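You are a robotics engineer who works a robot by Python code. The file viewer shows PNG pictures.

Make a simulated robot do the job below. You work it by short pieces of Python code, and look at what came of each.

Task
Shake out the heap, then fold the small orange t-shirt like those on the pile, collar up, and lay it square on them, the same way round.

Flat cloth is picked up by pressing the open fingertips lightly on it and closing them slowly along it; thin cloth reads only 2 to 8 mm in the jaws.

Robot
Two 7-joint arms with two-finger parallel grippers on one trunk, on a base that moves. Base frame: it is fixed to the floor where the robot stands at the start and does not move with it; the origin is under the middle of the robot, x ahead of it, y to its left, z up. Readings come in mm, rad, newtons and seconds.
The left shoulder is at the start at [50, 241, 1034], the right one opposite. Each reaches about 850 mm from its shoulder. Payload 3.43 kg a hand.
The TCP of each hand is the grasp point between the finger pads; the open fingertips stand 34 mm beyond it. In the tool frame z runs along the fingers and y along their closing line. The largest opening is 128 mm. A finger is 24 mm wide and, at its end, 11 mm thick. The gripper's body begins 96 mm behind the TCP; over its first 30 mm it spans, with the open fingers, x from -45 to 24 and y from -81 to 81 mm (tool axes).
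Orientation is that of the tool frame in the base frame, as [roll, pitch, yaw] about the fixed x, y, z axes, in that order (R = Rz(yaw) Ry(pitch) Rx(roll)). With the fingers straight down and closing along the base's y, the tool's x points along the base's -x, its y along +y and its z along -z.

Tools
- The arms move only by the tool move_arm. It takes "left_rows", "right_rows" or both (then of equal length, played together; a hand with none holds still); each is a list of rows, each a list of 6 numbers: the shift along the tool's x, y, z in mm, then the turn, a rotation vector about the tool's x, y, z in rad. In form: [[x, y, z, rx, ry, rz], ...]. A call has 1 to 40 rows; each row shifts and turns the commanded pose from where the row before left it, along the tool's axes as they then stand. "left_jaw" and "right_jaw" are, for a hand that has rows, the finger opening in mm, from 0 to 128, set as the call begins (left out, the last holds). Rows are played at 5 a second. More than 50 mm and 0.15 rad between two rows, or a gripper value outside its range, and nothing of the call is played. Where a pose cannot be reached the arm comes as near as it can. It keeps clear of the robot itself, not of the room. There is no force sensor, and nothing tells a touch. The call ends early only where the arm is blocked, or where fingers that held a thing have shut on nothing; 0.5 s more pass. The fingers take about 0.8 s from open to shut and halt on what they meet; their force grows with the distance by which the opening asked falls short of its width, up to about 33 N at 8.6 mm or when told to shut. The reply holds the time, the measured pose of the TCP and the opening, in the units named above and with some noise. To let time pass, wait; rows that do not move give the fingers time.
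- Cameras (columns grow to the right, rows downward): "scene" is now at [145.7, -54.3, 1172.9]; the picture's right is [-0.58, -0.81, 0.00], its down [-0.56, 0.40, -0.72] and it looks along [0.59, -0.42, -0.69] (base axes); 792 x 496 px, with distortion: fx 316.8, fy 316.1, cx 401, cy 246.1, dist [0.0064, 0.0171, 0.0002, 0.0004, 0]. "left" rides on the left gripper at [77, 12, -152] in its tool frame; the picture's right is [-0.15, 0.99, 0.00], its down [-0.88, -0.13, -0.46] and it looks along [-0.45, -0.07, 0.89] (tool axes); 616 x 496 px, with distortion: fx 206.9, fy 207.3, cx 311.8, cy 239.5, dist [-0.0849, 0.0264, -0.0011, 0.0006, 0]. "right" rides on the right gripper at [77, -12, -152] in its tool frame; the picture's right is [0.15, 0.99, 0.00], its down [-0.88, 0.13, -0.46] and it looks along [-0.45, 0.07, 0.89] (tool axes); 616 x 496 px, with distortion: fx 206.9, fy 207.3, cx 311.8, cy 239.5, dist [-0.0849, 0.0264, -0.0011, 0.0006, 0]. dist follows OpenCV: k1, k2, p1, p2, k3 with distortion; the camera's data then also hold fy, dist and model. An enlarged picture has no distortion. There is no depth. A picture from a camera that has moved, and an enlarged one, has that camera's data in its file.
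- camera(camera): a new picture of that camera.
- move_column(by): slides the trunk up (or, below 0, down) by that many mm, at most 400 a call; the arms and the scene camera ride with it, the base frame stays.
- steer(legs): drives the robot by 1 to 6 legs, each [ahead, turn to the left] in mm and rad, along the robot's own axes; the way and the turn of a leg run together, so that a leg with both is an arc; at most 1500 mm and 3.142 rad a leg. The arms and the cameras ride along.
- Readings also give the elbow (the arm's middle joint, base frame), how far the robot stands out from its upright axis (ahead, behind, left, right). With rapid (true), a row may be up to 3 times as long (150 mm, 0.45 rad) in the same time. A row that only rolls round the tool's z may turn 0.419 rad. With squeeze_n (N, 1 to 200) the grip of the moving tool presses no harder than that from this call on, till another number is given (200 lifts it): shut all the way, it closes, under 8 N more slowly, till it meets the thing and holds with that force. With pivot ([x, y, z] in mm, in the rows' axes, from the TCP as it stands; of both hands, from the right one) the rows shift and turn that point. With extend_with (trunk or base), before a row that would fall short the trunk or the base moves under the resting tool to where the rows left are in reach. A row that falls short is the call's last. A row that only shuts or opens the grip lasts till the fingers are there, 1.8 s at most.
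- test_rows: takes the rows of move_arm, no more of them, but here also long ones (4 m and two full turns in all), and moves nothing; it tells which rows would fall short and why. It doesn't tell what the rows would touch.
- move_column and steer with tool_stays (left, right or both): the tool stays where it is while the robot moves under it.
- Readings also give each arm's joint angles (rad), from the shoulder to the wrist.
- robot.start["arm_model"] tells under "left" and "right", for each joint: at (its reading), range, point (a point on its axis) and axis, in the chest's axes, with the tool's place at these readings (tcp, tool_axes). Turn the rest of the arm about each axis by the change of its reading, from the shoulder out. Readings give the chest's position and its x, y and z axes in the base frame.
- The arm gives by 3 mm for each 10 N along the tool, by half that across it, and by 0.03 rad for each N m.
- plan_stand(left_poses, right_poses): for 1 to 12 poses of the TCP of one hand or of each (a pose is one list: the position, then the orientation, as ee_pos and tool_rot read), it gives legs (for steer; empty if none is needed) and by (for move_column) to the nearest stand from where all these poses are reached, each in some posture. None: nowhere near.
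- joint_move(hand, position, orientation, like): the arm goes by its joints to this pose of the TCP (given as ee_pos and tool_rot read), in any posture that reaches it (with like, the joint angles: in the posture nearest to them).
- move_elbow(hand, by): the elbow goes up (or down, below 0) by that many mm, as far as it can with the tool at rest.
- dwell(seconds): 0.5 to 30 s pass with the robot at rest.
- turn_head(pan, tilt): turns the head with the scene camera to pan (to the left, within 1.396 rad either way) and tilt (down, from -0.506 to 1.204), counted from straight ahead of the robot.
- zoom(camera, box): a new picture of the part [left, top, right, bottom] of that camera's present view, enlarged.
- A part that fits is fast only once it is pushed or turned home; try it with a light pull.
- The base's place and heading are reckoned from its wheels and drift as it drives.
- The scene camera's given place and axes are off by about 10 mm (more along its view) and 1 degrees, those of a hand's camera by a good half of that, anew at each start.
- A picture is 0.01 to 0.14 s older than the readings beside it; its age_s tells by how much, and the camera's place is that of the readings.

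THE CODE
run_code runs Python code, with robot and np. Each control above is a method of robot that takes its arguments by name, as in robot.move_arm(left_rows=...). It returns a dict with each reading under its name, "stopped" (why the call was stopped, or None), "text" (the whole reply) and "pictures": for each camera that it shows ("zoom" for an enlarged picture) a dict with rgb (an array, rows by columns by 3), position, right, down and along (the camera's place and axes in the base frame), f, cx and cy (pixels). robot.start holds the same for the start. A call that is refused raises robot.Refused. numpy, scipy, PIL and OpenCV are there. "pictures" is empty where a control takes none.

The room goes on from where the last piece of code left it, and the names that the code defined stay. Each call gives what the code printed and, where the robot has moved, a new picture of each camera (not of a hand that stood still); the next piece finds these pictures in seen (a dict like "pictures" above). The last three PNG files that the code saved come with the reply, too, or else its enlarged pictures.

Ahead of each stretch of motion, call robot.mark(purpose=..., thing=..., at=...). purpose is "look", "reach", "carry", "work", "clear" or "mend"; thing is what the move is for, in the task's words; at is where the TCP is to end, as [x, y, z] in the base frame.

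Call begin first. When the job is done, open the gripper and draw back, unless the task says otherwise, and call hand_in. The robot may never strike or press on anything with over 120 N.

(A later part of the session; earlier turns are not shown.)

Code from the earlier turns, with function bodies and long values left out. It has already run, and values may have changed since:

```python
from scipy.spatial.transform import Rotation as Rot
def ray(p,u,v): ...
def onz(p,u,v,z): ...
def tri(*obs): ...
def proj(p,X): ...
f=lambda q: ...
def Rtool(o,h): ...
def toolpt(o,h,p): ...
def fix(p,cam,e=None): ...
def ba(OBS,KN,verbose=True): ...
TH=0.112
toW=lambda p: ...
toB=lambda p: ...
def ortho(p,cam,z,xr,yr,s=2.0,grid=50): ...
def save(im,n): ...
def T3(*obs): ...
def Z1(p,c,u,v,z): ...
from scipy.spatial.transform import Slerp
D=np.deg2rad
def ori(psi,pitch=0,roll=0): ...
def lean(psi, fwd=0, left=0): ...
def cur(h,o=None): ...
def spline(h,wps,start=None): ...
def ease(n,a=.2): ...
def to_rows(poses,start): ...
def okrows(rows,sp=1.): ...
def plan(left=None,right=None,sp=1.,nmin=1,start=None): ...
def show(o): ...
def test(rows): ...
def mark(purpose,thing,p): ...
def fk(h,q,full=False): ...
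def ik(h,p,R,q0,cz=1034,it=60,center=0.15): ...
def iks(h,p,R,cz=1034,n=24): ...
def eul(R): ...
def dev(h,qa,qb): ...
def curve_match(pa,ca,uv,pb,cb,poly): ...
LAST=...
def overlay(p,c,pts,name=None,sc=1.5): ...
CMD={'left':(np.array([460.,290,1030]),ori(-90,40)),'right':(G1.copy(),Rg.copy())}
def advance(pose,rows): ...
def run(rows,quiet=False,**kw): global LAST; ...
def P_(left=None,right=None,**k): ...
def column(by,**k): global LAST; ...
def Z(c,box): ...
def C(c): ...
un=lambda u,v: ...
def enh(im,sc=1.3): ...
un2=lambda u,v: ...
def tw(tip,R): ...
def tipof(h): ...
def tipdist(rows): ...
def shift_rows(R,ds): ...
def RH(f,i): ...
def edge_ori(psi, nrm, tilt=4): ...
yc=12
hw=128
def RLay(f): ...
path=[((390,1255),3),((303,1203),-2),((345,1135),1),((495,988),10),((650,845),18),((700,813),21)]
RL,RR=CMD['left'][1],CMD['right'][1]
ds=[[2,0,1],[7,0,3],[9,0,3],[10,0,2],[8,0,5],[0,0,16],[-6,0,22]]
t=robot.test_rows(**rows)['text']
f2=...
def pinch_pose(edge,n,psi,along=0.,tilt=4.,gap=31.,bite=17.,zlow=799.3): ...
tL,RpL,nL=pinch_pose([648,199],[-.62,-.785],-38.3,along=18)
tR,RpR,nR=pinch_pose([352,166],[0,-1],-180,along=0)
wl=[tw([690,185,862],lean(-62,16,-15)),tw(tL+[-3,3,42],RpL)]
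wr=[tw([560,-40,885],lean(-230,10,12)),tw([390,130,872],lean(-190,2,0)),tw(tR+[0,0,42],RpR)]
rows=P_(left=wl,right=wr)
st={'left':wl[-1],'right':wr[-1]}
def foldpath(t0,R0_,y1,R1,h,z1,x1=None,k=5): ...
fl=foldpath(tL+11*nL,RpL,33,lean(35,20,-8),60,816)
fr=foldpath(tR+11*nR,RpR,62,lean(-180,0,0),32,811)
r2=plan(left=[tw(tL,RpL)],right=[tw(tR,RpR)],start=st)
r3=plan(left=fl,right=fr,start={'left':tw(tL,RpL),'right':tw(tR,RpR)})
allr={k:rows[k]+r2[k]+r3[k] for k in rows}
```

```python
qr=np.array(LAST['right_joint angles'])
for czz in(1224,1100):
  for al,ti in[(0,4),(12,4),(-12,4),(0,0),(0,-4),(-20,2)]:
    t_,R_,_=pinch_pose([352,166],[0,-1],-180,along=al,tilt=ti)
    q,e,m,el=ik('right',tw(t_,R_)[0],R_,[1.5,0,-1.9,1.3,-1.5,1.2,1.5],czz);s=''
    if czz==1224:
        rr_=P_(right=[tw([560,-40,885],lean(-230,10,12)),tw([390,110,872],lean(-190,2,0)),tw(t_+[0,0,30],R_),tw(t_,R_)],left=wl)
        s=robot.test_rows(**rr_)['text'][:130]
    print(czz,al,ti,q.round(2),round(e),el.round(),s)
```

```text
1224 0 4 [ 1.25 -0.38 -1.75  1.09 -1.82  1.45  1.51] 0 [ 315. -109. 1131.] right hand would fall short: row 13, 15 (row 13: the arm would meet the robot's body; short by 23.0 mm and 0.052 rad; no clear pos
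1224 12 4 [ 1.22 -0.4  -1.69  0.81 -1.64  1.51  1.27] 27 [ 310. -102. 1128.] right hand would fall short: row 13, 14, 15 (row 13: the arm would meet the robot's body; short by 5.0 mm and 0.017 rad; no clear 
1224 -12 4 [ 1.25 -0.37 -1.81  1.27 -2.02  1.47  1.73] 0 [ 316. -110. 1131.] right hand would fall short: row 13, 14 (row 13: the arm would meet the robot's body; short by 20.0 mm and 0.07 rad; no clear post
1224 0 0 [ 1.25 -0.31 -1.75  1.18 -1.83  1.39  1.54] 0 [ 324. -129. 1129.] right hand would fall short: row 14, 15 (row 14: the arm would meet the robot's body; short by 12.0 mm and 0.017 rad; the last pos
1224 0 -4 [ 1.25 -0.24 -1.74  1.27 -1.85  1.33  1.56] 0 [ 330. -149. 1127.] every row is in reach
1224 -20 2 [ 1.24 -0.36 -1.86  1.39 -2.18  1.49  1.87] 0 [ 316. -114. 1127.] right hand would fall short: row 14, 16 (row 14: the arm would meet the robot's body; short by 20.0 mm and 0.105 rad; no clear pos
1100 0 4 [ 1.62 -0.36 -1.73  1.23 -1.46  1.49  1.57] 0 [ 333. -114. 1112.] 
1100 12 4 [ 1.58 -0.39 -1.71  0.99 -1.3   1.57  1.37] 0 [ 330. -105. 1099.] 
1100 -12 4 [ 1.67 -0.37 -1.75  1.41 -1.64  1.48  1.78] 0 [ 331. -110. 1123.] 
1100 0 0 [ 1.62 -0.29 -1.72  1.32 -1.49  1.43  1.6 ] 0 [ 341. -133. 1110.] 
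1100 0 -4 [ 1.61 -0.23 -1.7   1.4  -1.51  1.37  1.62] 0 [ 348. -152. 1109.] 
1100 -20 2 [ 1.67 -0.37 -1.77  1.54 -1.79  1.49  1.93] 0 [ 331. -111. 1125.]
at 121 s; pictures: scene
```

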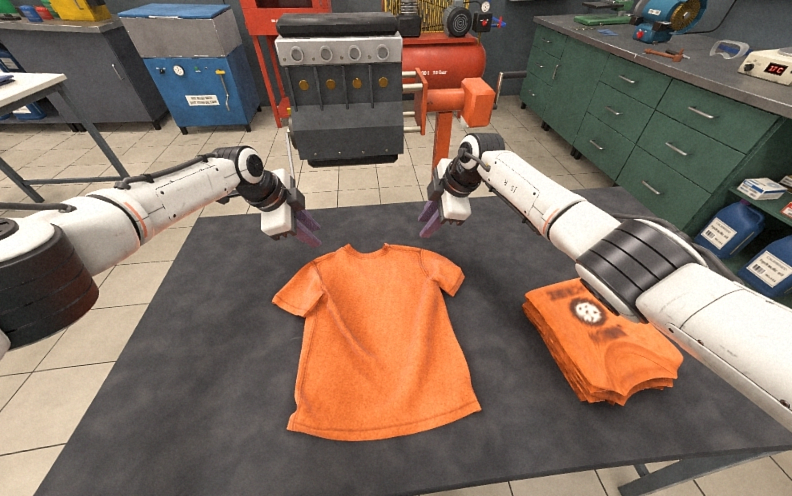

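```python
def steer(legs,**k):
    global LAST
    b0=np.array(LAST['robot x, y, heading']);LAST=robot.steer(legs=legs,**k);b1=np.array(LAST['robot x, y, heading'])
    if not k.get('tool_stays'):
        Rz=Rot.from_rotvec([0,0,b1[2]-b0[2]]).as_matrix();o0=toW([b0[0],b0[1],0]);o1=toW([b1[0],b1[1],0])
        for h in CMD: CMD[h]=(Rz@(CMD[h][0]-o0)+o1,Rz@CMD[h][1])
    show(LAST);print('base',toW([b1[0],b1[1],0]).round(1),np.rad2deg(b1[2]-TH).round(2),'off',{h:(cur(h)[0]-CMD[h][0]).round(1) for h in CMD})
mark('reach','left sleeve and left hem corner of the t-shirt',tR+[0,0,76])
steer([[0,.14]])
wl=[tw(tL+[-3,3,42],RpL)]
wr=[tw([560,50,885],lean(-225,10,10)),tw([400,145,868],lean(-190,2,0)),tw(tR+[0,0,42],RpR)]
rows=P_(left=wl,right=wr);st={'left':wl[-1],'right':wr[-1]}
fl=foldpath(tL+11*nL,RpL,33,lean(35,24,-10),60,816)
r2=plan(left=[tw(tL,RpL)],right=[tw(tR,RpR)],start=st);r3=plan(left=fl,right=fr,start={'left':tw(tL,RpL),'right':tw(tR,RpR)})
allr={k:rows[k]+r2[k]+r3[k] for k in rows};t=robot.test_rows(**allr)['text'];print(len(rows['left_rows']),len(allr['left_rows']),t)
if 'every row' in t:
    run(rows)
    g1=Z('left',[215,110,415,290]);g2=Z('right',[225,130,405,290])
```

```text
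left: p[690.6 247.1 896.1] z[ 0.39 -0.22 -0.9 ] y[0.92 0.18 0.35] gap 31.1 q[ 1.4   0.23 -1.66  0.56  1.76 -0.93 -1.31] elb[ 308.  339. 1170.]
right: p[729.6 -24.2 897. ] z[ 0.31  0.32 -0.9 ] y[-0.93 -0.08 -0.36] gap 31.1 q[ 1.19  0.09 -0.75  0.52 -2.24  1.15  1.79] elb[ 374. -204. 1122.]
t 122.7 stopped None chest [-1.000e+00  1.000e+00  1.224e+03] []
base [-2.8  0.2  0. ] 7.79 off {'left': array([2.3, 1.7, 0.6]), 'right': array([4. , 2.3, 1.5])}
13 25 every row is in reach
left: p[640.  210.5 879.5] z[ 0.2  -0.24 -0.95] y[ 0.62  0.78 -0.07] gap 31.1 q[ 1.4   0.22 -1.68  0.66  1.78 -1.08 -0.42] elb[ 308.  338. 1170.]
right: p[354.6 167.1 877.2] z[ 0.   -0.07 -1.  ] y[ 0.01 -1.    0.07] gap 31.1 q[ 1.1  -0.2  -1.41  1.3  -2.09  1.75  1.57] elb[ 338. -114. 1092.]
t 125.7 stopped None chest [-1.000e+00  1.000e+00  1.225e+03] ["left joints allow a turn about the tool's z of: [2.443, -3.491]", "right joints allow a turn about the tool's z of: [1.396, -4.538]"]
off {'left': array([2.8, 1.4, 0.8]), 'right': array([2.6, 0.2, 0.3])}
at 126 s; pictures: scene, right, left, 182_zoom.png, 183_zoom.png
```

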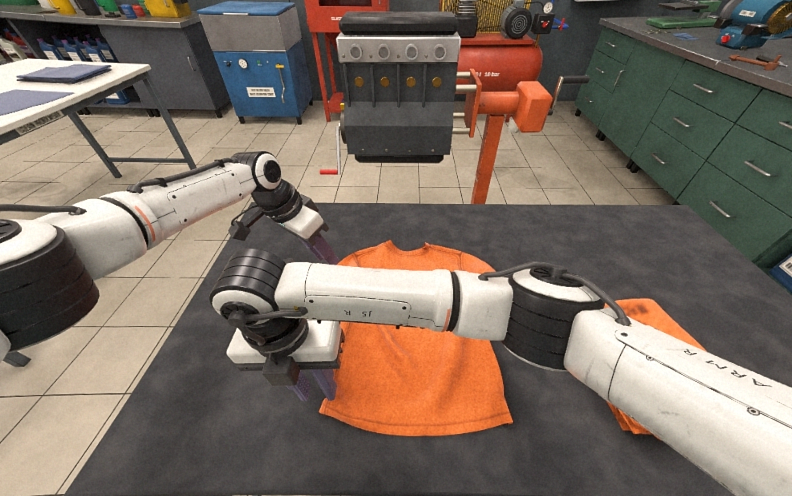

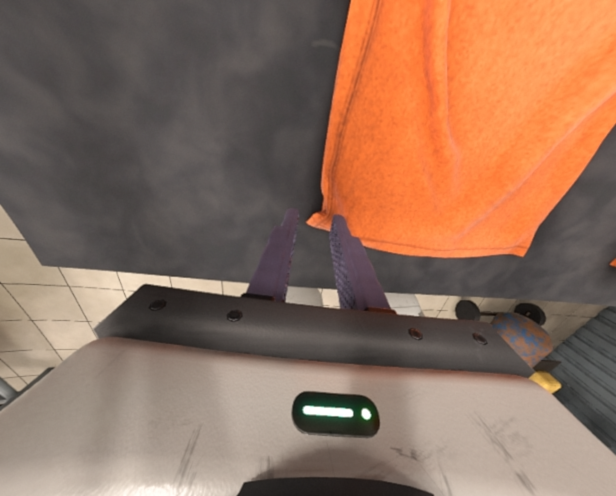

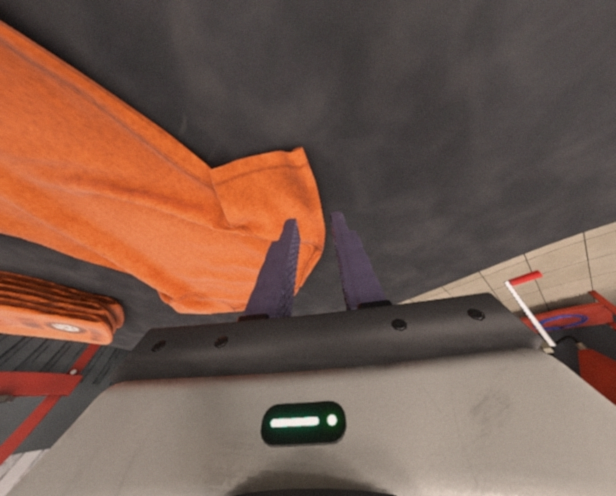

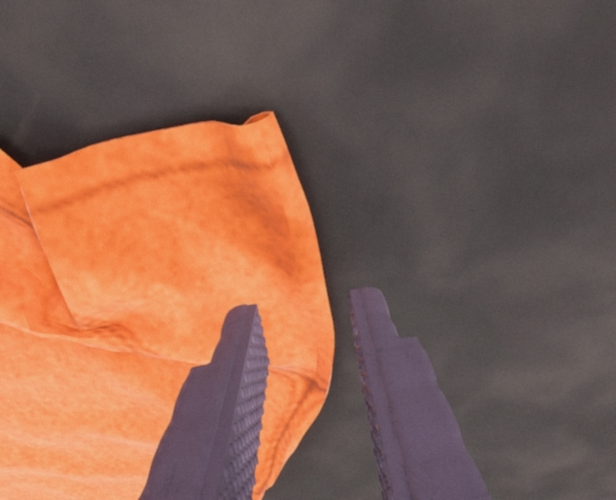

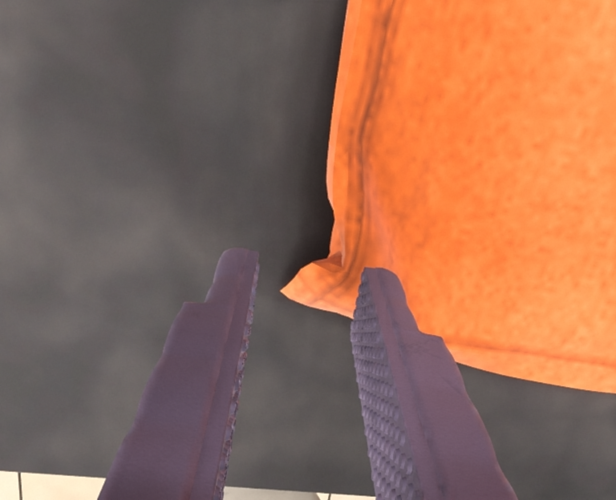

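```python
def resync():
    for h in CMD:
        p,R=cur(h);CMD[h]=(p-np.array([0,0,.6]),R)
resync()
h1=Z('scene',[295,375,375,430]);save(h1['rgb'],'a.png')
sc=Z('scene',[340,225,540,445]);save(ortho(sc,'scene',807,(260,800),(-260,280),1.4),'b.png')
print('cuff',T3((g1,'left',273,112),(f2,'scene',26,351)),'tip',T3((g1,'left',326,388),(f2,'scene',176,197)))
eL=[(273,112),(295,165),(315,230),(328,295),(334,350),(326,395)]
for uv in[(55,310),(90,272),(125,235),(150,213)]: print(curve_match(f2,'scene',uv,g1,'left',eL))
for uv in[(281,291),(312,264),(330,257),(327,195),(338,80)]: print(uv,[Z1(g2,'right',*uv,z) for z in(806,820)])
```

```text
cuff (array([597. , 235. , 806.1]), [0.5, 0.5]) tip (array([700.8, 157.4, 815. ]), [0.7, 0.7])
(array([623.8, 222. , 808.6]), [0.1, 0.1])
(array([650. , 205. , 809.9]), [0.2, 0.2])
(array([674.5, 186.4, 813.3]), [0.1, 0.1])
(array([689.1, 172.3, 815.6]), [0.0, 0.0])
(281, 291) [array([337.5, 168.6, 806. ]), array([343.4, 170.2, 820. ])]
(312, 264) [array([349.5, 158.8, 806. ]), array([354.6, 161. , 820. ])]
(330, 257) [array([353. , 152.6, 806. ]), array([357.9, 155.2, 820. ])]
(327, 195) [array([375.4, 157.7, 806. ]), array([378.9, 160. , 820. ])]
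(338, 80) [array([412.6, 160.7, 806. ]), array([413.6, 162.7, 820. ])]
at 126 s; pictures: a.png, b.png
```

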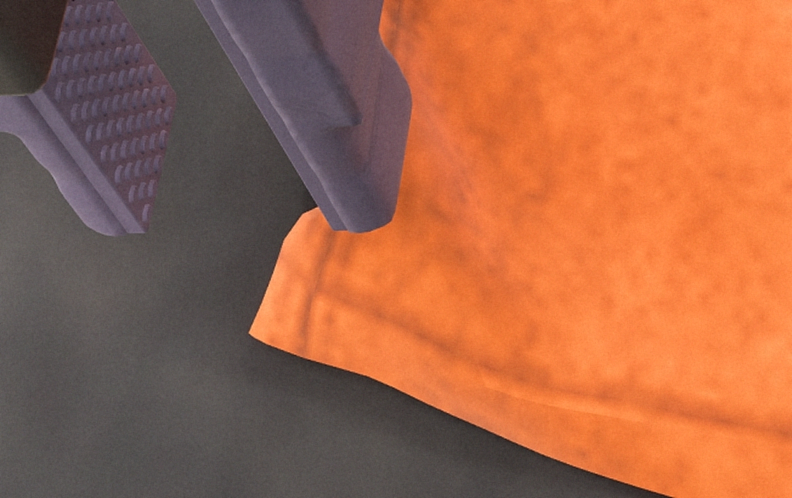

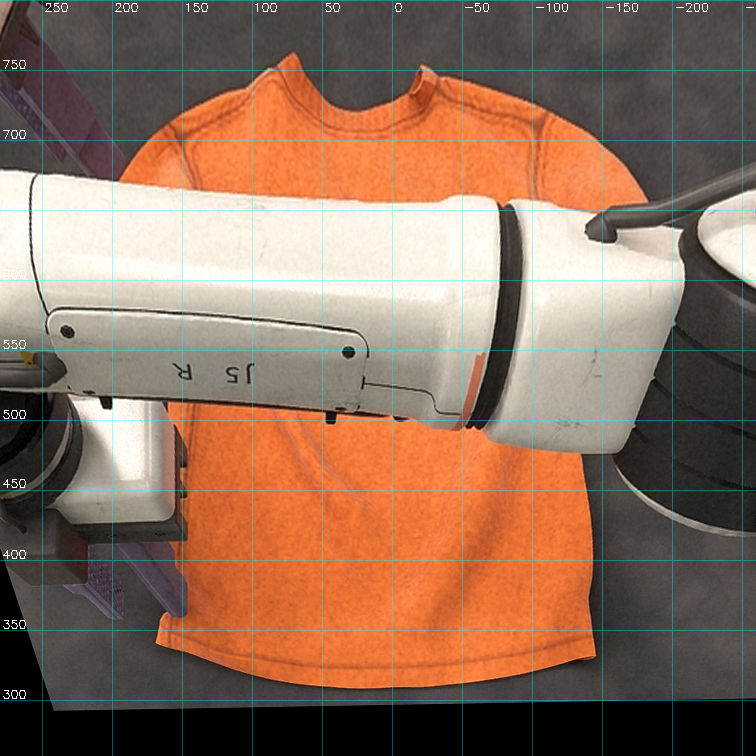

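```python
tL,RpL,nL=pinch_pose([652,203.5],[-.58,-.815],-35.4,along=18,bite=19)
tR,RpR,nR=pinch_pose([353,163],[0,-1],-180,along=0,bite=19)
def pinch(d,sweep=11):
    # d: hand -> (tip,R,n). go down, then close slowly while the outer finger sweeps in
    rows=P_(**{h:[tw(t_+[0,0,20],R_),tw(t_,R_)] for h,(t_,R_,n_) in d.items()},sp=.4)
    run(rows)
    k=7
    run({h+'_rows':shift_rows(R_,[n_*sweep/k]*k+[[0,0,0]]) for h,(t_,R_,n_) in d.items()},squeeze_n=7,**{h+'_jaw':0 for h in d})
mark('reach','left sleeve and left hem corner of the t-shirt',tR+[0,0,34])
pinch({'left':(tL,RpL,nL),'right':(tR,RpR,nR)})
g1=Z('left',[255,160,375,280]);g2=Z('right',[255,160,375,280]);h1=Z('scene',[295,375,375,430])
```

```text
left: p[642.1 208.7 837.4] z[ 0.22 -0.24 -0.95] y[ 0.58  0.81 -0.07] gap 31.1 q[ 1.32  0.17 -1.66  0.55  1.75 -1.02 -0.43] elb[ 308.  320. 1145.]
right: p[353.5 162.2 835.8] z[-0.   -0.06 -1.  ] y[-0.   -1.    0.06] gap 31.1 q[ 1.04 -0.18 -1.46  1.28 -2.13  1.66  1.55] elb[ 331. -123. 1074.]
t 126.8 stopped None chest [-1.000e+00  1.000e+00  1.225e+03] ["left joints allow a turn about the tool's z of: [2.443, -3.491]", "right joints allow a turn about the tool's z of: [1.571, -4.538]"]
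off {'left': array([-0.7,  0.2,  0.7]), 'right': array([0.5, 0.3, 0.9])}
left: p[635.6 200.  837.9] z[ 0.22 -0.23 -0.95] y[ 0.58  0.81 -0.07] gap 2.9 q[ 1.35  0.2  -1.74  0.65  1.79 -0.98 -0.36] elb[ 307.  329. 1152.]
right: p[353.4 150.8 836.3] z[ 0.   -0.07 -1.  ] y[-0.   -1.    0.07] gap 2.5 q[ 1.04 -0.14 -1.47  1.32 -2.13  1.68  1.57] elb[ 335. -132. 1072.]
t 128.8 stopped None chest [-1.000e+00  1.000e+00  1.224e+03] ["left joints allow a turn about the tool's z of: [2.618, -3.316]", "right joints allow a turn about the tool's z of: [1.745, -4.538]"]
off {'left': array([-0.7,  0.4,  1.2]), 'right': array([ 0.4, -0. ,  1.4])}
at 129 s; pictures: scene, right, left, 189_zoom.png, 190_zoom.png, 191_zoom.png
```

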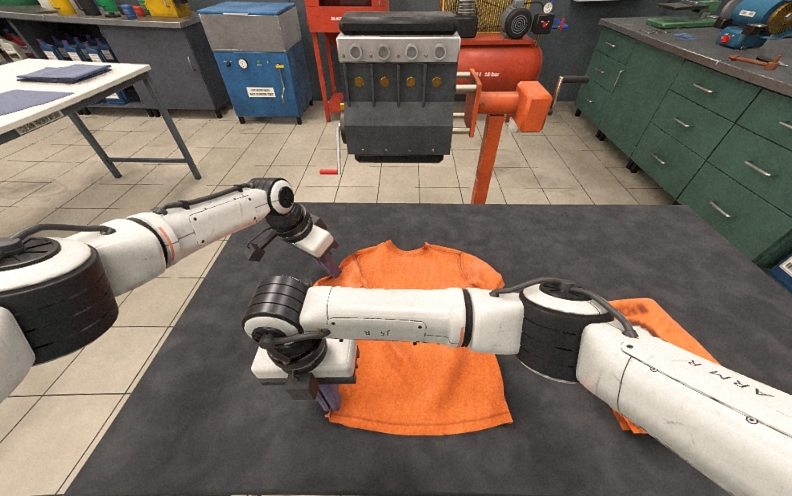

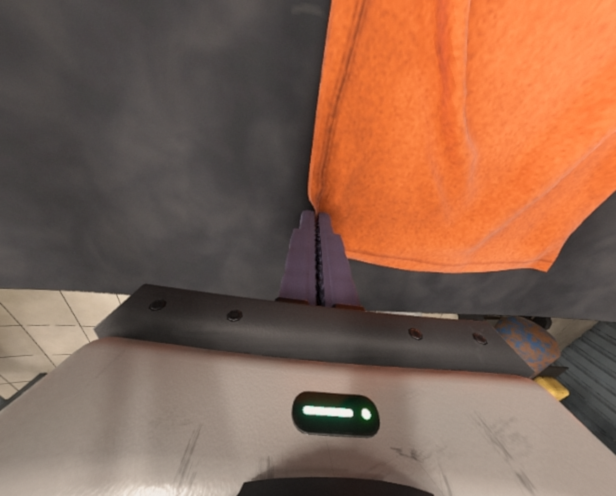

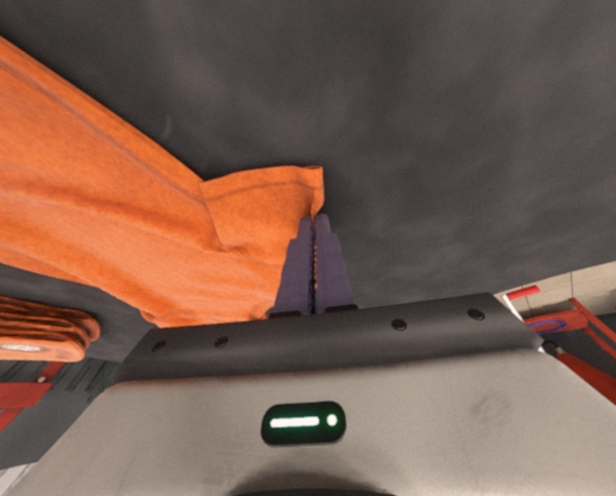

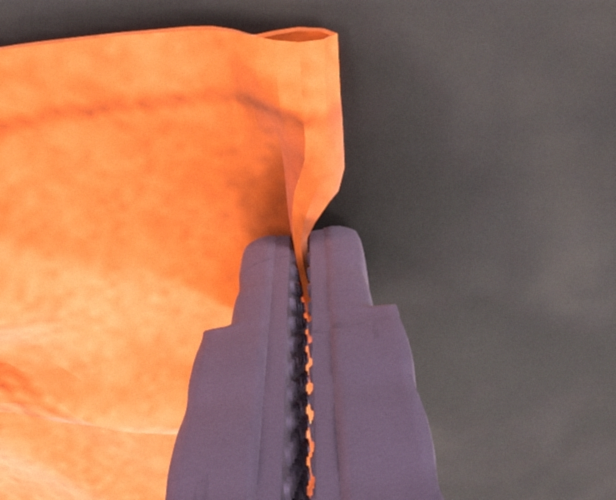

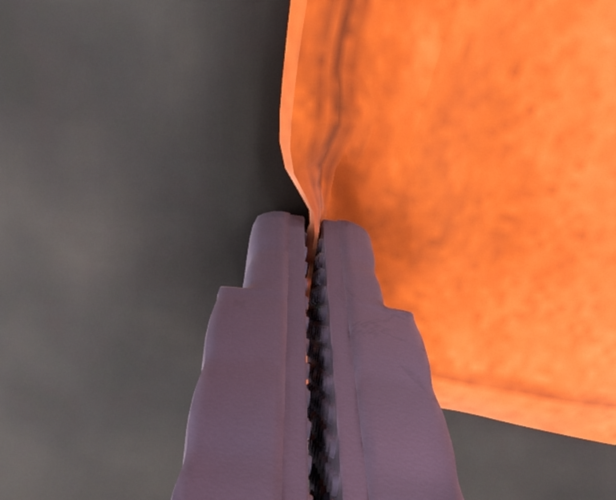

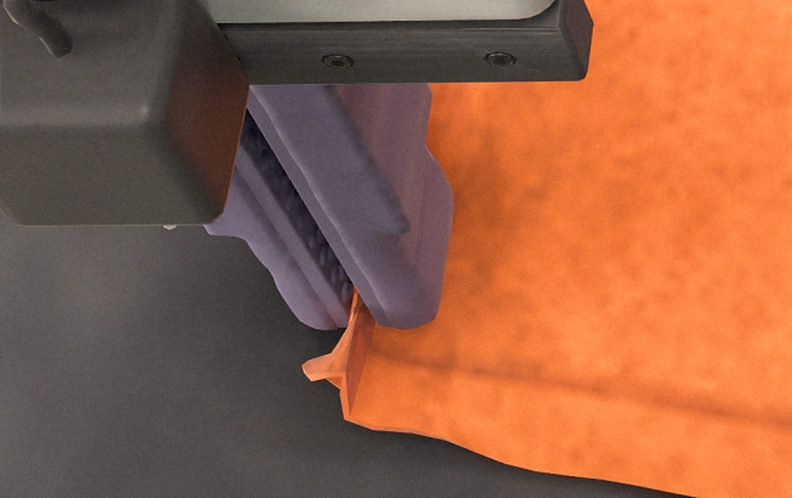

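```python
fl=foldpath(tipof('left'),RpL,32,lean(33,24,-10),58,819);fr=foldpath(tipof('right'),RpR,63,lean(-180,0,14),28,812)
rows=P_(left=fl,right=fr,sp=.6,nmin=13);t=robot.test_rows(**rows)['text'];print(t)
if 'every row' in t:
    mark('work','fold the left side of the t-shirt in',fr[-1][0])
    run(rows,squeeze_n=200)
```

```text
every row is in reach
left: p[629.4  37.2 850.5] z[ 0.4  -0.17 -0.9 ] y[-0.47  0.81 -0.36] gap 2.7 q[ 1.43 -0.03 -1.95  0.88  1.46 -0.78  1.49] elb[ 322.  261. 1172.]
right: p[353.6  55.  845.8] z[ 0.    0.25 -0.97] y[ 0.   -0.97 -0.25] gap 2.5 q[ 0.91  0.4  -1.36  1.91 -2.16  1.45  1.54] elb[ 328. -301. 1048.]
t 131.9 stopped None chest [-1.000e+00  1.000e+00  1.224e+03] ["left joints allow a turn about the tool's z of: [4.363, -1.571]", "right joints allow a turn about the tool's z of: [2.094, -4.887]"]
off {'left': array([-0.4, -0.5,  0.9]), 'right': array([0.6, 0.3, 0.8])}
at 132 s; pictures: scene, right, left
```

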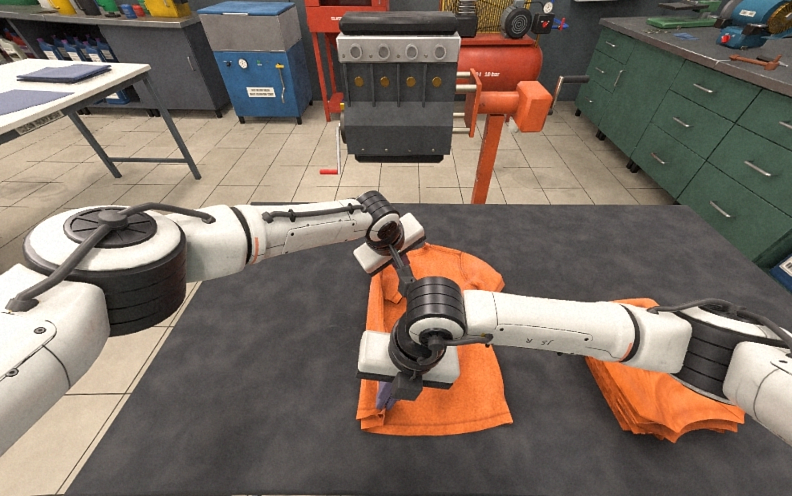

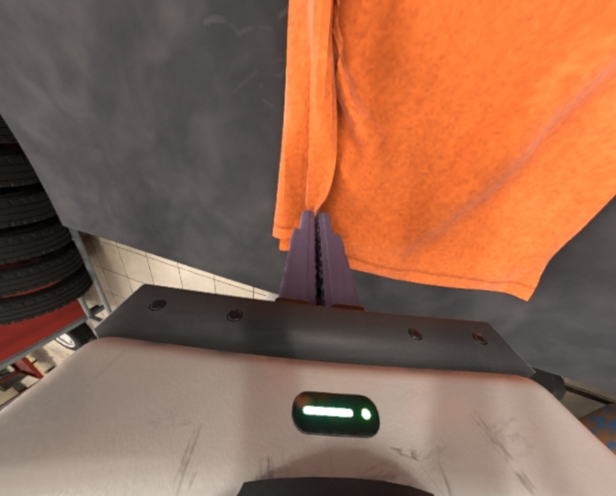

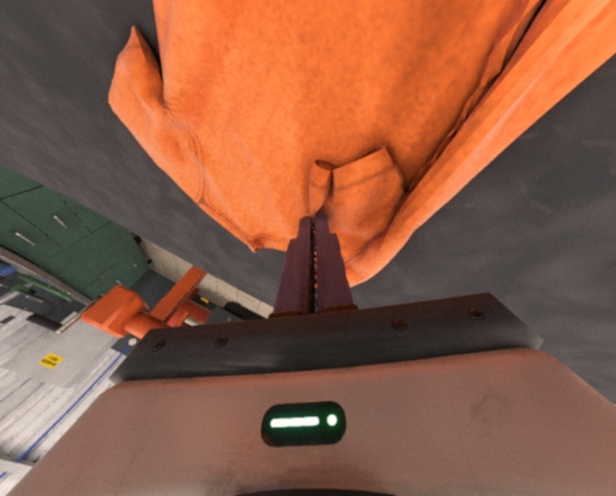

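```python
save(np.hstack([ortho(seen[c],c,812,(280,790),(-60,170),1.8) for c in('scene','right','left')]),'a.png')
h1=Z('scene',[335,385,425,445]);save(h1['rgb'],'b.png');g1=Z('left',[280,90,500,300]);save(g1['rgb'],'c.png')
```

```text
at 132 s; pictures: a.png, b.png, c.png
```

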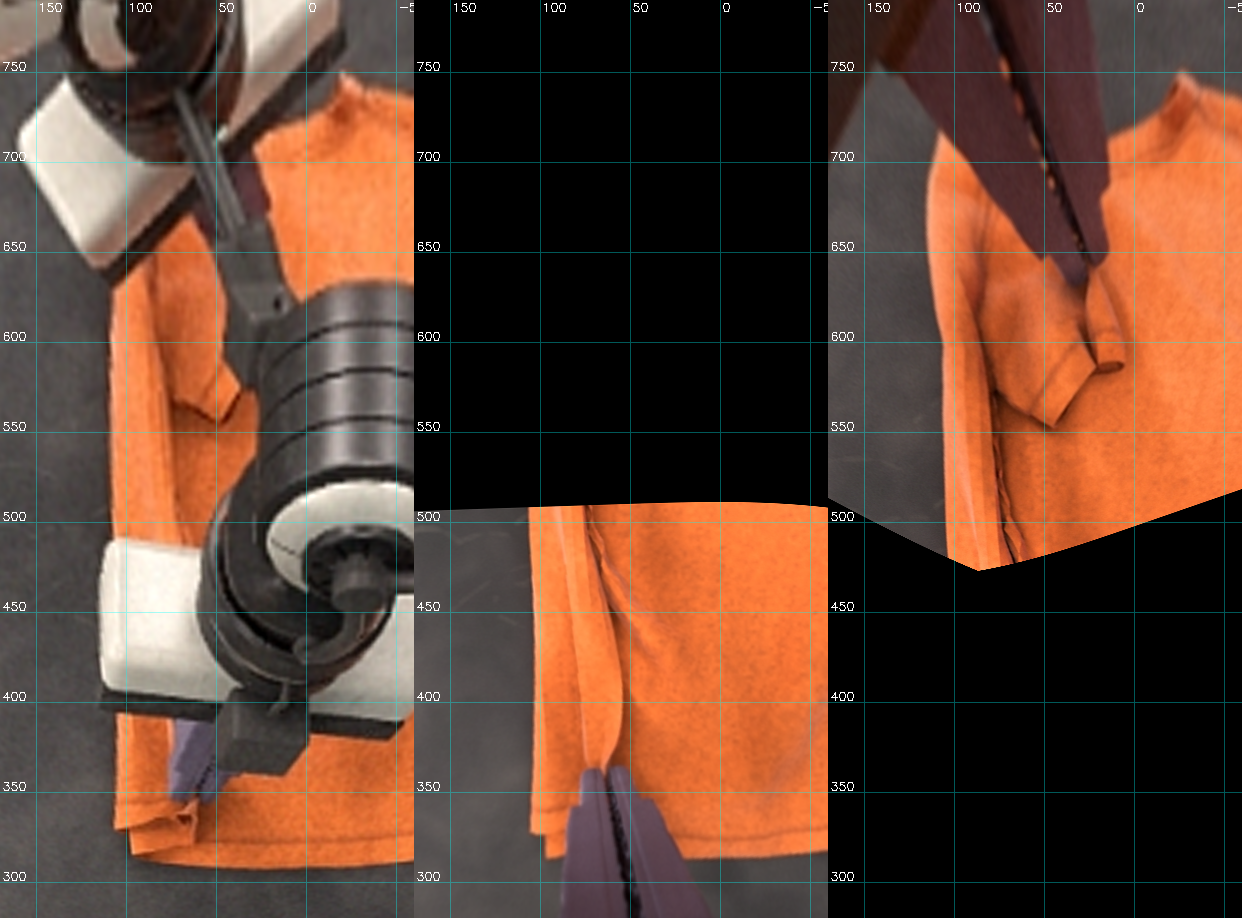

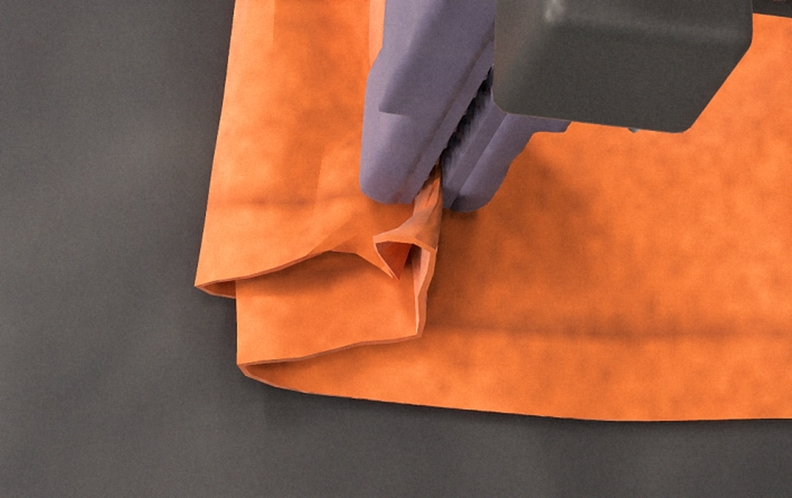

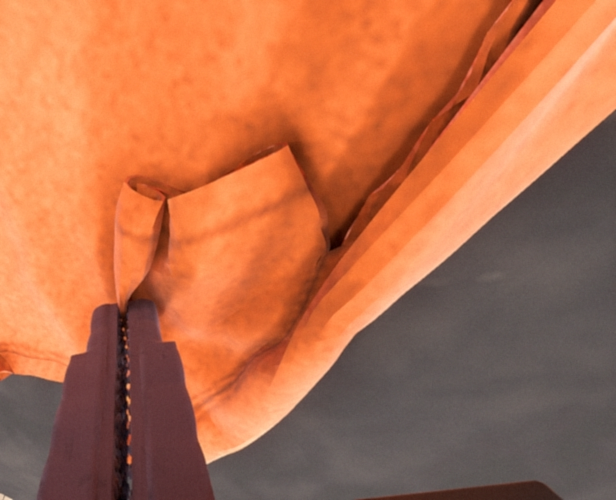

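```python
RL,RR=CMD['left'][1],CMD['right'][1]
mark('work','fold the left side of the t-shirt in',CMD['right'][0]+[0,-5,0])
run({'left_rows':shift_rows(RL,[[0,-5,0],[0,-5,0]]),'right_rows':shift_rows(RR,[[0,-2.5,-1],[0,-2.5,-1]])},quiet=True)
mark('clear','left side of the t-shirt',CMD['right'][0]+[0,-45,60])
dl=np.array([.5,-.86,0]);dr=np.array([0,-1.,0])
seq=[(1,1),(7,3),(8,2),(10,1),(10,6),(6,20),(2,25)]
run({'left_rows':shift_rows(RL,[dl*a*.8+[0,0,b] for a,b in seq]),'right_rows':shift_rows(RR,[dr*a+[0,0,b] for a,b in seq])},left_jaw=31,right_jaw=31)
save(np.hstack([ortho(C(c),c,812,(280,790),(-60,170),1.8) for c in('scene','right','left')]),'a.png')
```

```text
left: p[646.8  -3.  909.3] z[ 0.4  -0.17 -0.9 ] y[-0.47  0.81 -0.36] gap 30.8 q[ 1.49 -0.16 -1.88  0.73  1.55 -0.89  1.41] elb[ 324.  220. 1194.]
right: p[353.2   5.3 901.6] z[ 0.    0.25 -0.97] y[ 0.   -0.97 -0.25] gap 30.6 q[ 0.97  0.56 -1.26  2.1  -2.03  1.54  1.55] elb[ 327. -348. 1075.]
t 134.8 stopped None chest [-1.000e+00  1.000e+00  1.224e+03] ["left joints allow a turn about the tool's z of: [4.363, -1.571]", "right joints allow a turn about the tool's z of: [1.745, -4.712]"]
off {'left': array([-0.6, -0.5,  1.7]), 'right': array([ 0.2, -0.5,  0.6])}
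at 135 s; pictures: scene, right, left, a.png
```

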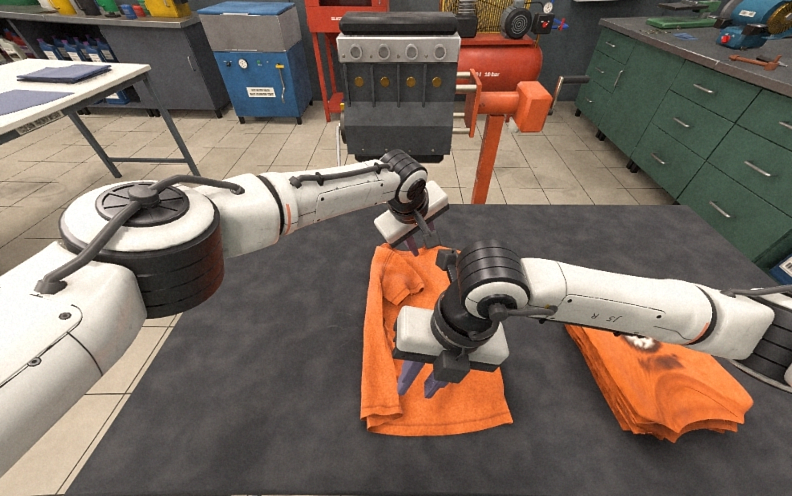

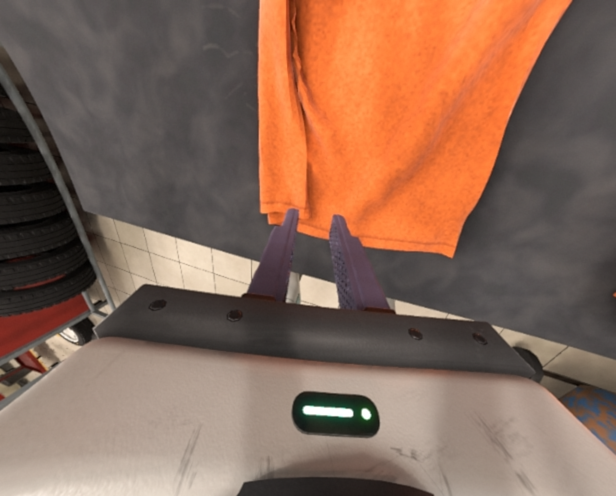

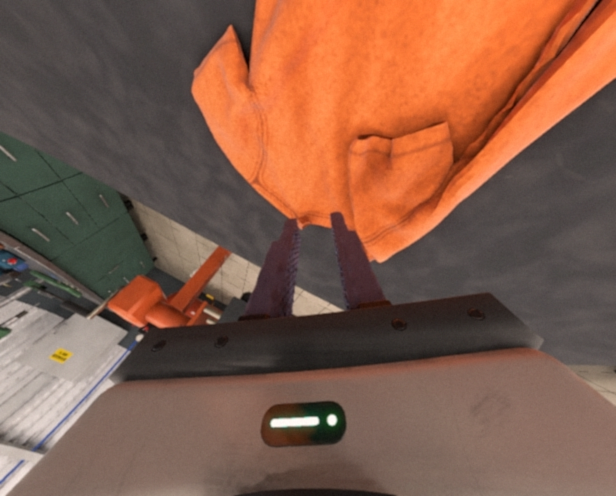

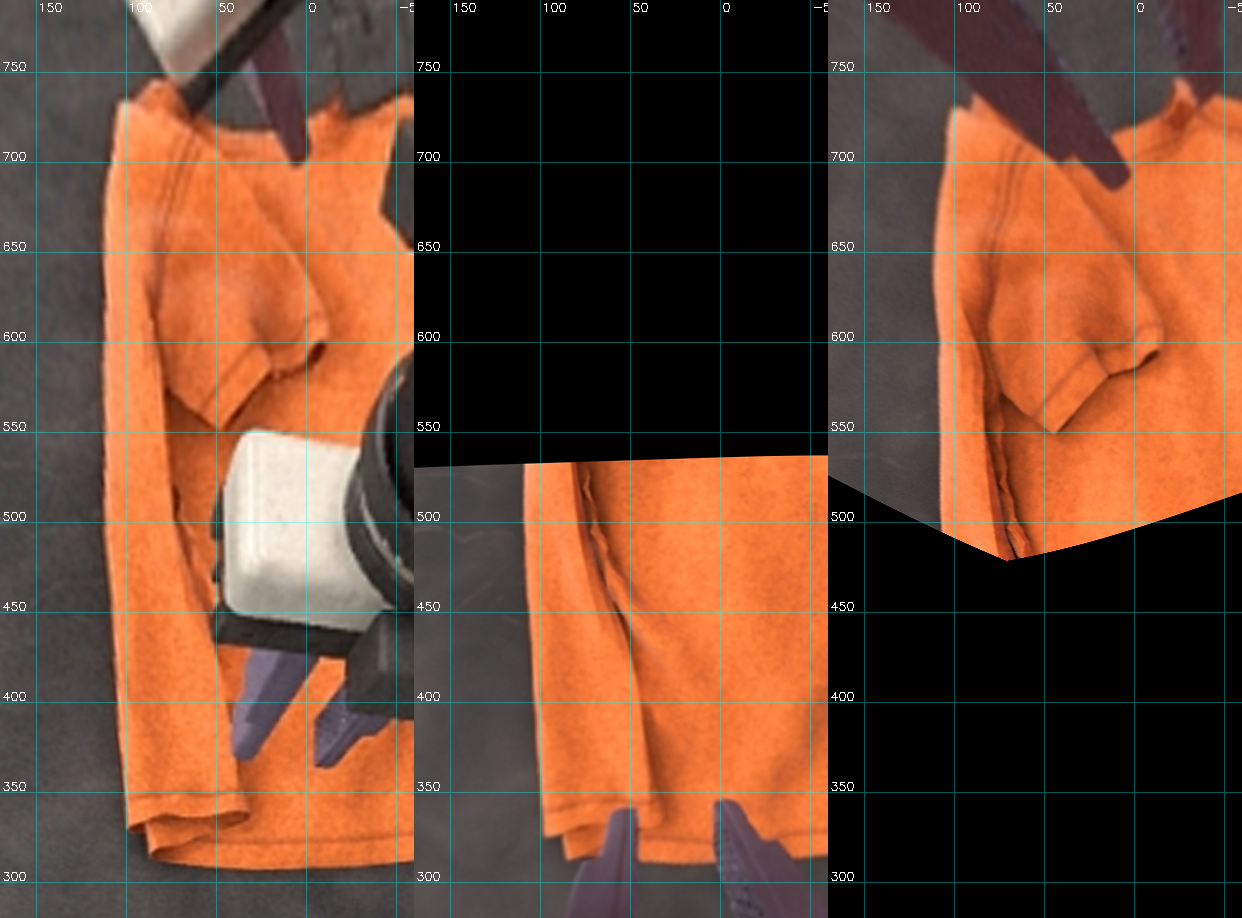

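```python
tL,RpL,nL=pinch_pose([347,-143],[0,1],0,along=0,bite=19)
tR,RpR,nR=pinch_pose([668,-173],[-.62,.785],-141.7,along=-20,bite=19)
turn=D(-14);Rz=Rot.from_rotvec([0,0,-turn]).as_matrix()
hovL=tw(tL+[0,0,52],RpL);hovR=tw(tR+[-3,-3,52],RpR)
preL=(Rz@hovL[0],Rz@hovL[1]);preR=(Rz@hovR[0],Rz@hovR[1])
wl=[tw([570,130,885],lean(22,12,-8)),tw([430,110,878],lean(15,3,-2)),preL]
wr=[tw([400,-120,880],lean(-170,3,10)),tw([590,-130,885],lean(-145,10,12)),preR]
rows=P_(left=wl,right=wr);t=robot.test_rows(**rows)['text'];print(len(rows['left_rows']),t,tipdist(rows))
```

```text
14 every row is in reach [303. 297. 304. 313. 301. 270. 253. 266. 288. 293. 291. 297. 309. 317.]
at 135 s; pictures: scene
```

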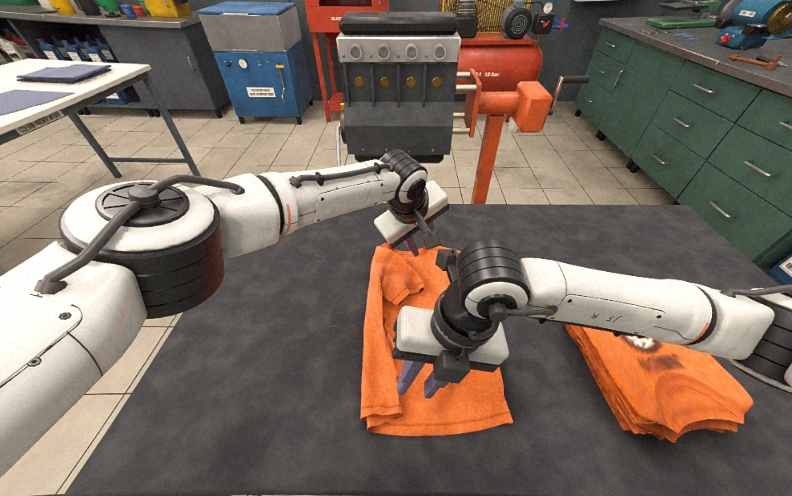

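```python
mark('reach','right sleeve and right hem corner of the t-shirt',hovL[0])
run(rows,quiet=True)
steer([[0,float(turn)]]);resync()
g1=Z('left',[225,130,405,290]);g2=Z('right',[205,110,425,300])
```

```text
left: p[ 345.8 -141.4  888. ] z[ 0.01  0.07 -1.  ] y[-0.    1.    0.07] gap 30.8 q[ 1.61 -0.2  -1.93  1.43  1.66 -1.28  1.71] elb[ 365.  125. 1226.]
right: p[ 654.7 -182.8  889.4] z[ 0.23  0.27 -0.94] y[ 0.62 -0.78 -0.07] gap 30.6 q[ 1.25  0.21 -1.18  0.69 -1.82  1.22 -0.38] elb[ 310. -323. 1133.]
t 139.6 stopped None chest [-1.000e+00  1.000e+00  1.222e+03] []
base [-2.3  3.4  0. ] -6.02 off {'left': array([-2. , -3.2,  1.1]), 'right': array([-1.3, -5.3,  0.8])}
at 140 s; pictures: scene, right, left, 208_zoom.png, 209_zoom.png
```

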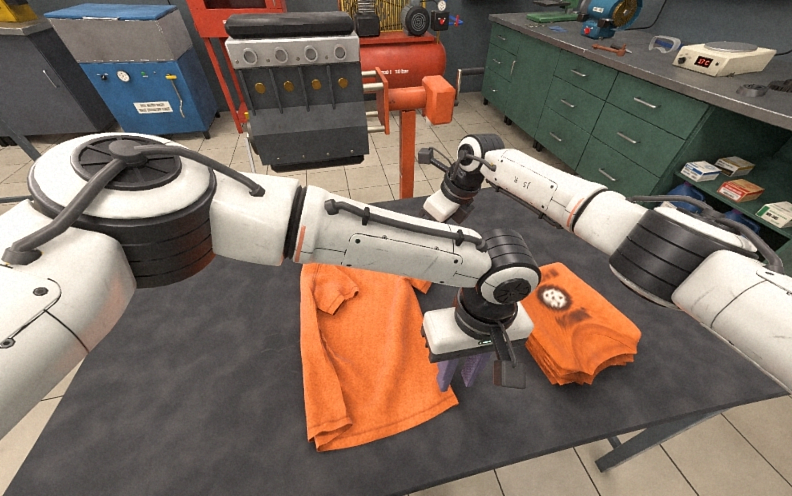

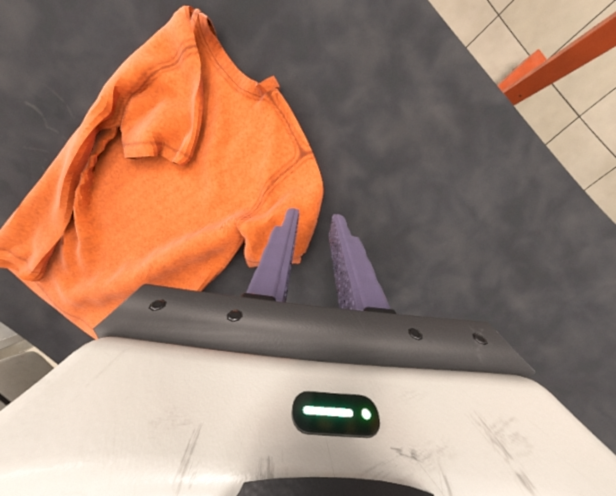

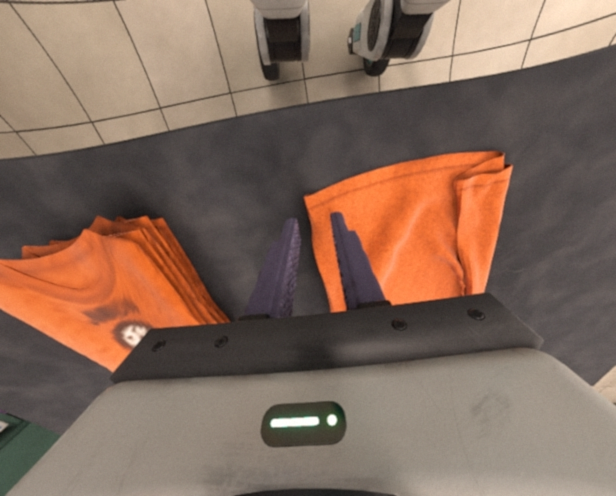

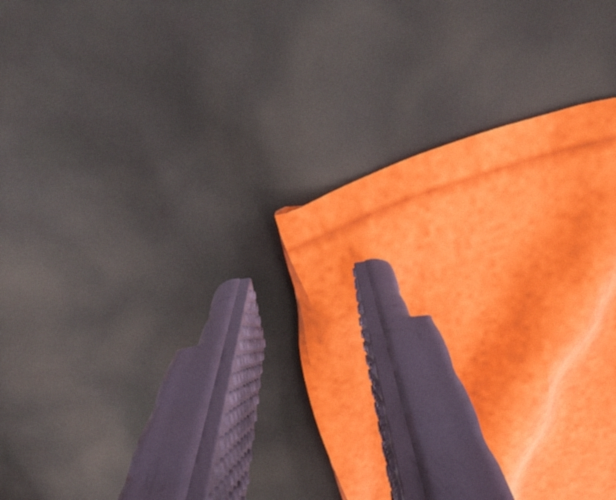

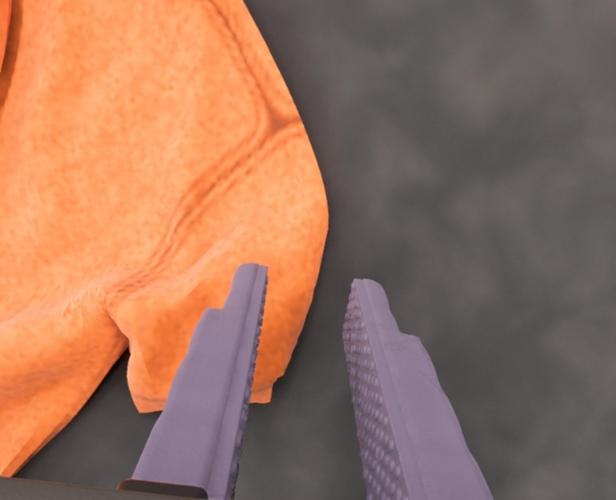

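```python
print('hem',[Z1(g1,'left',*uv,806) for uv in[(275,212),(288,265),(299,320),(301,370)]])
eR=[(302,122),(320,175),(329,215),(322,265),(308,315),(284,375)]
print('junction',T3((g2,'right',277,126),(f2,'scene',585,164)))
for uv in[(640,168),(675,182),(705,198),(738,222)]: print(curve_match(f2,'scene',uv,g2,'right',eR))
save(np.hstack([ortho(seen[c],c,810,(280,790),(-210,130),1.4) for c in('scene','right','left')]),'a.png')
fl=foldpath(tL+11*nL,RpL,-13,lean(0,0,-14),34,812);fr=foldpath(tR+11*nR,RpR,22,lean(-213,25,10),58,826)
r2=P_(left=[tw(tL,RpL)],right=[tw(tR,RpR)]);r3=plan(left=fl,right=fr,start={'left':tw(tL,RpL),'right':tw(tR,RpR)})
print(robot.test_rows(**{k:r2[k]+r3[k] for k in r2})['text'])
```

```text
hem [array([ 328.1, -145.4,  806. ]), array([ 349.4, -144. ,  806. ]), array([ 373.2, -143.4,  806. ]), array([ 396.2, -146.1,  806. ])]
junction (array([ 705.3, -107.6,  807.6]), [1.7, 1.7])
(array([ 701.4, -142.4,  804.5]), [0.0, 0.0])
(array([ 684. , -162.1,  806.4]), [0.1, 0.1])
(array([ 662.6, -176.2,  811.7]), [0.0, 0.0])
(array([ 634.7, -189.5,  817.5]), [0.0, 0.0])
every row is in reach
at 140 s; pictures: scene, a.png
```

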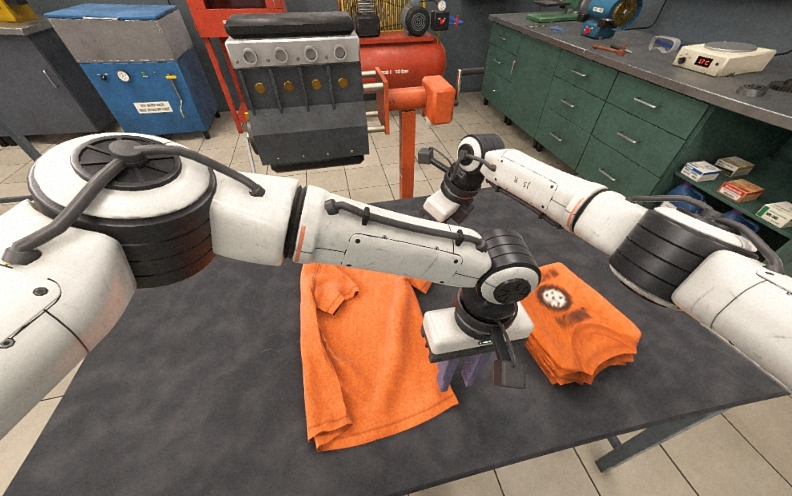

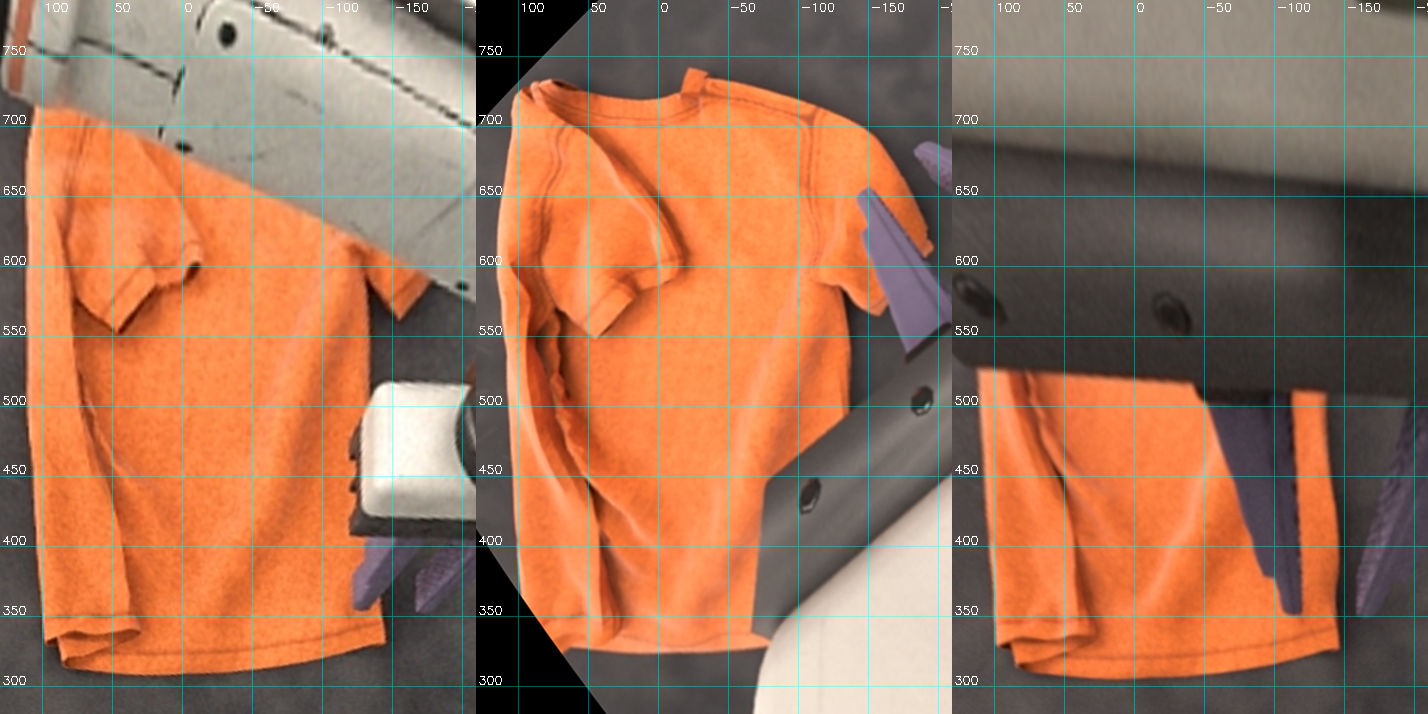

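```python
tL,RpL,nL=pinch_pose([346,-144],[0,1],0,along=0,bite=19)
tR,RpR,nR=pinch_pose([668,-173],[-.57,.82],-145.2,along=-20,bite=20)
mark('reach','right sleeve and right hem corner of the t-shirt',tL+[0,0,34])
pinch({'left':(tL,RpL,nL),'right':(tR,RpR,nR)})
g1=Z('left',[255,160,375,280]);g2=Z('right',[255,160,375,280])
```

```text
left: p[ 346.  -143.   835.7] z[-0.    0.07 -1.  ] y[0.   1.   0.07] gap 30.6 q[ 1.49 -0.23 -1.99  1.34  1.6  -1.23  1.68] elb[ 359.  116. 1191.]
right: p[ 656.5 -177.6  838. ] z[ 0.25  0.25 -0.94] y[ 0.57 -0.82 -0.07] gap 30.6 q[ 1.2   0.13 -1.2   0.54 -1.83  1.11 -0.39] elb[ 310. -297. 1115.]
t 140.6 stopped None chest [-1.000e+00  1.000e+00  1.222e+03] ["left joints allow a turn about the tool's z of: [4.538, -1.222]", "right joints allow a turn about the tool's z of: [3.316, -2.618]"]
off {'left': array([-0. , -0.1,  0.8]), 'right': array([-0.7,  0.2,  1.4])}
left: p[ 345.8 -131.3  836.4] z[-0.    0.07 -1.  ] y[-0.    1.    0.07] gap 2.3 q[ 1.5  -0.19 -2.    1.4   1.59 -1.22  1.7 ] elb[ 365.  127. 1193.]
right: p[ 650.3 -168.4  838. ] z[ 0.25  0.25 -0.94] y[ 0.57 -0.82 -0.07] gap 4.3 q[ 1.18  0.16 -1.21  0.63 -1.85  1.11 -0.32] elb[ 307. -305. 1111.]
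t 142.5 stopped None chest [-1.000e+00  1.000e+00  1.222e+03] ["left joints allow a turn about the tool's z of: [4.712, -1.222]", "right joints allow a turn about the tool's z of: [3.316, -2.618]"]
off {'left': array([-0.2,  0.6,  1.5]), 'right': array([-0.5,  0.3,  1.4])}
at 143 s; pictures: scene, right, left, 215_zoom.png, 216_zoom.png
```

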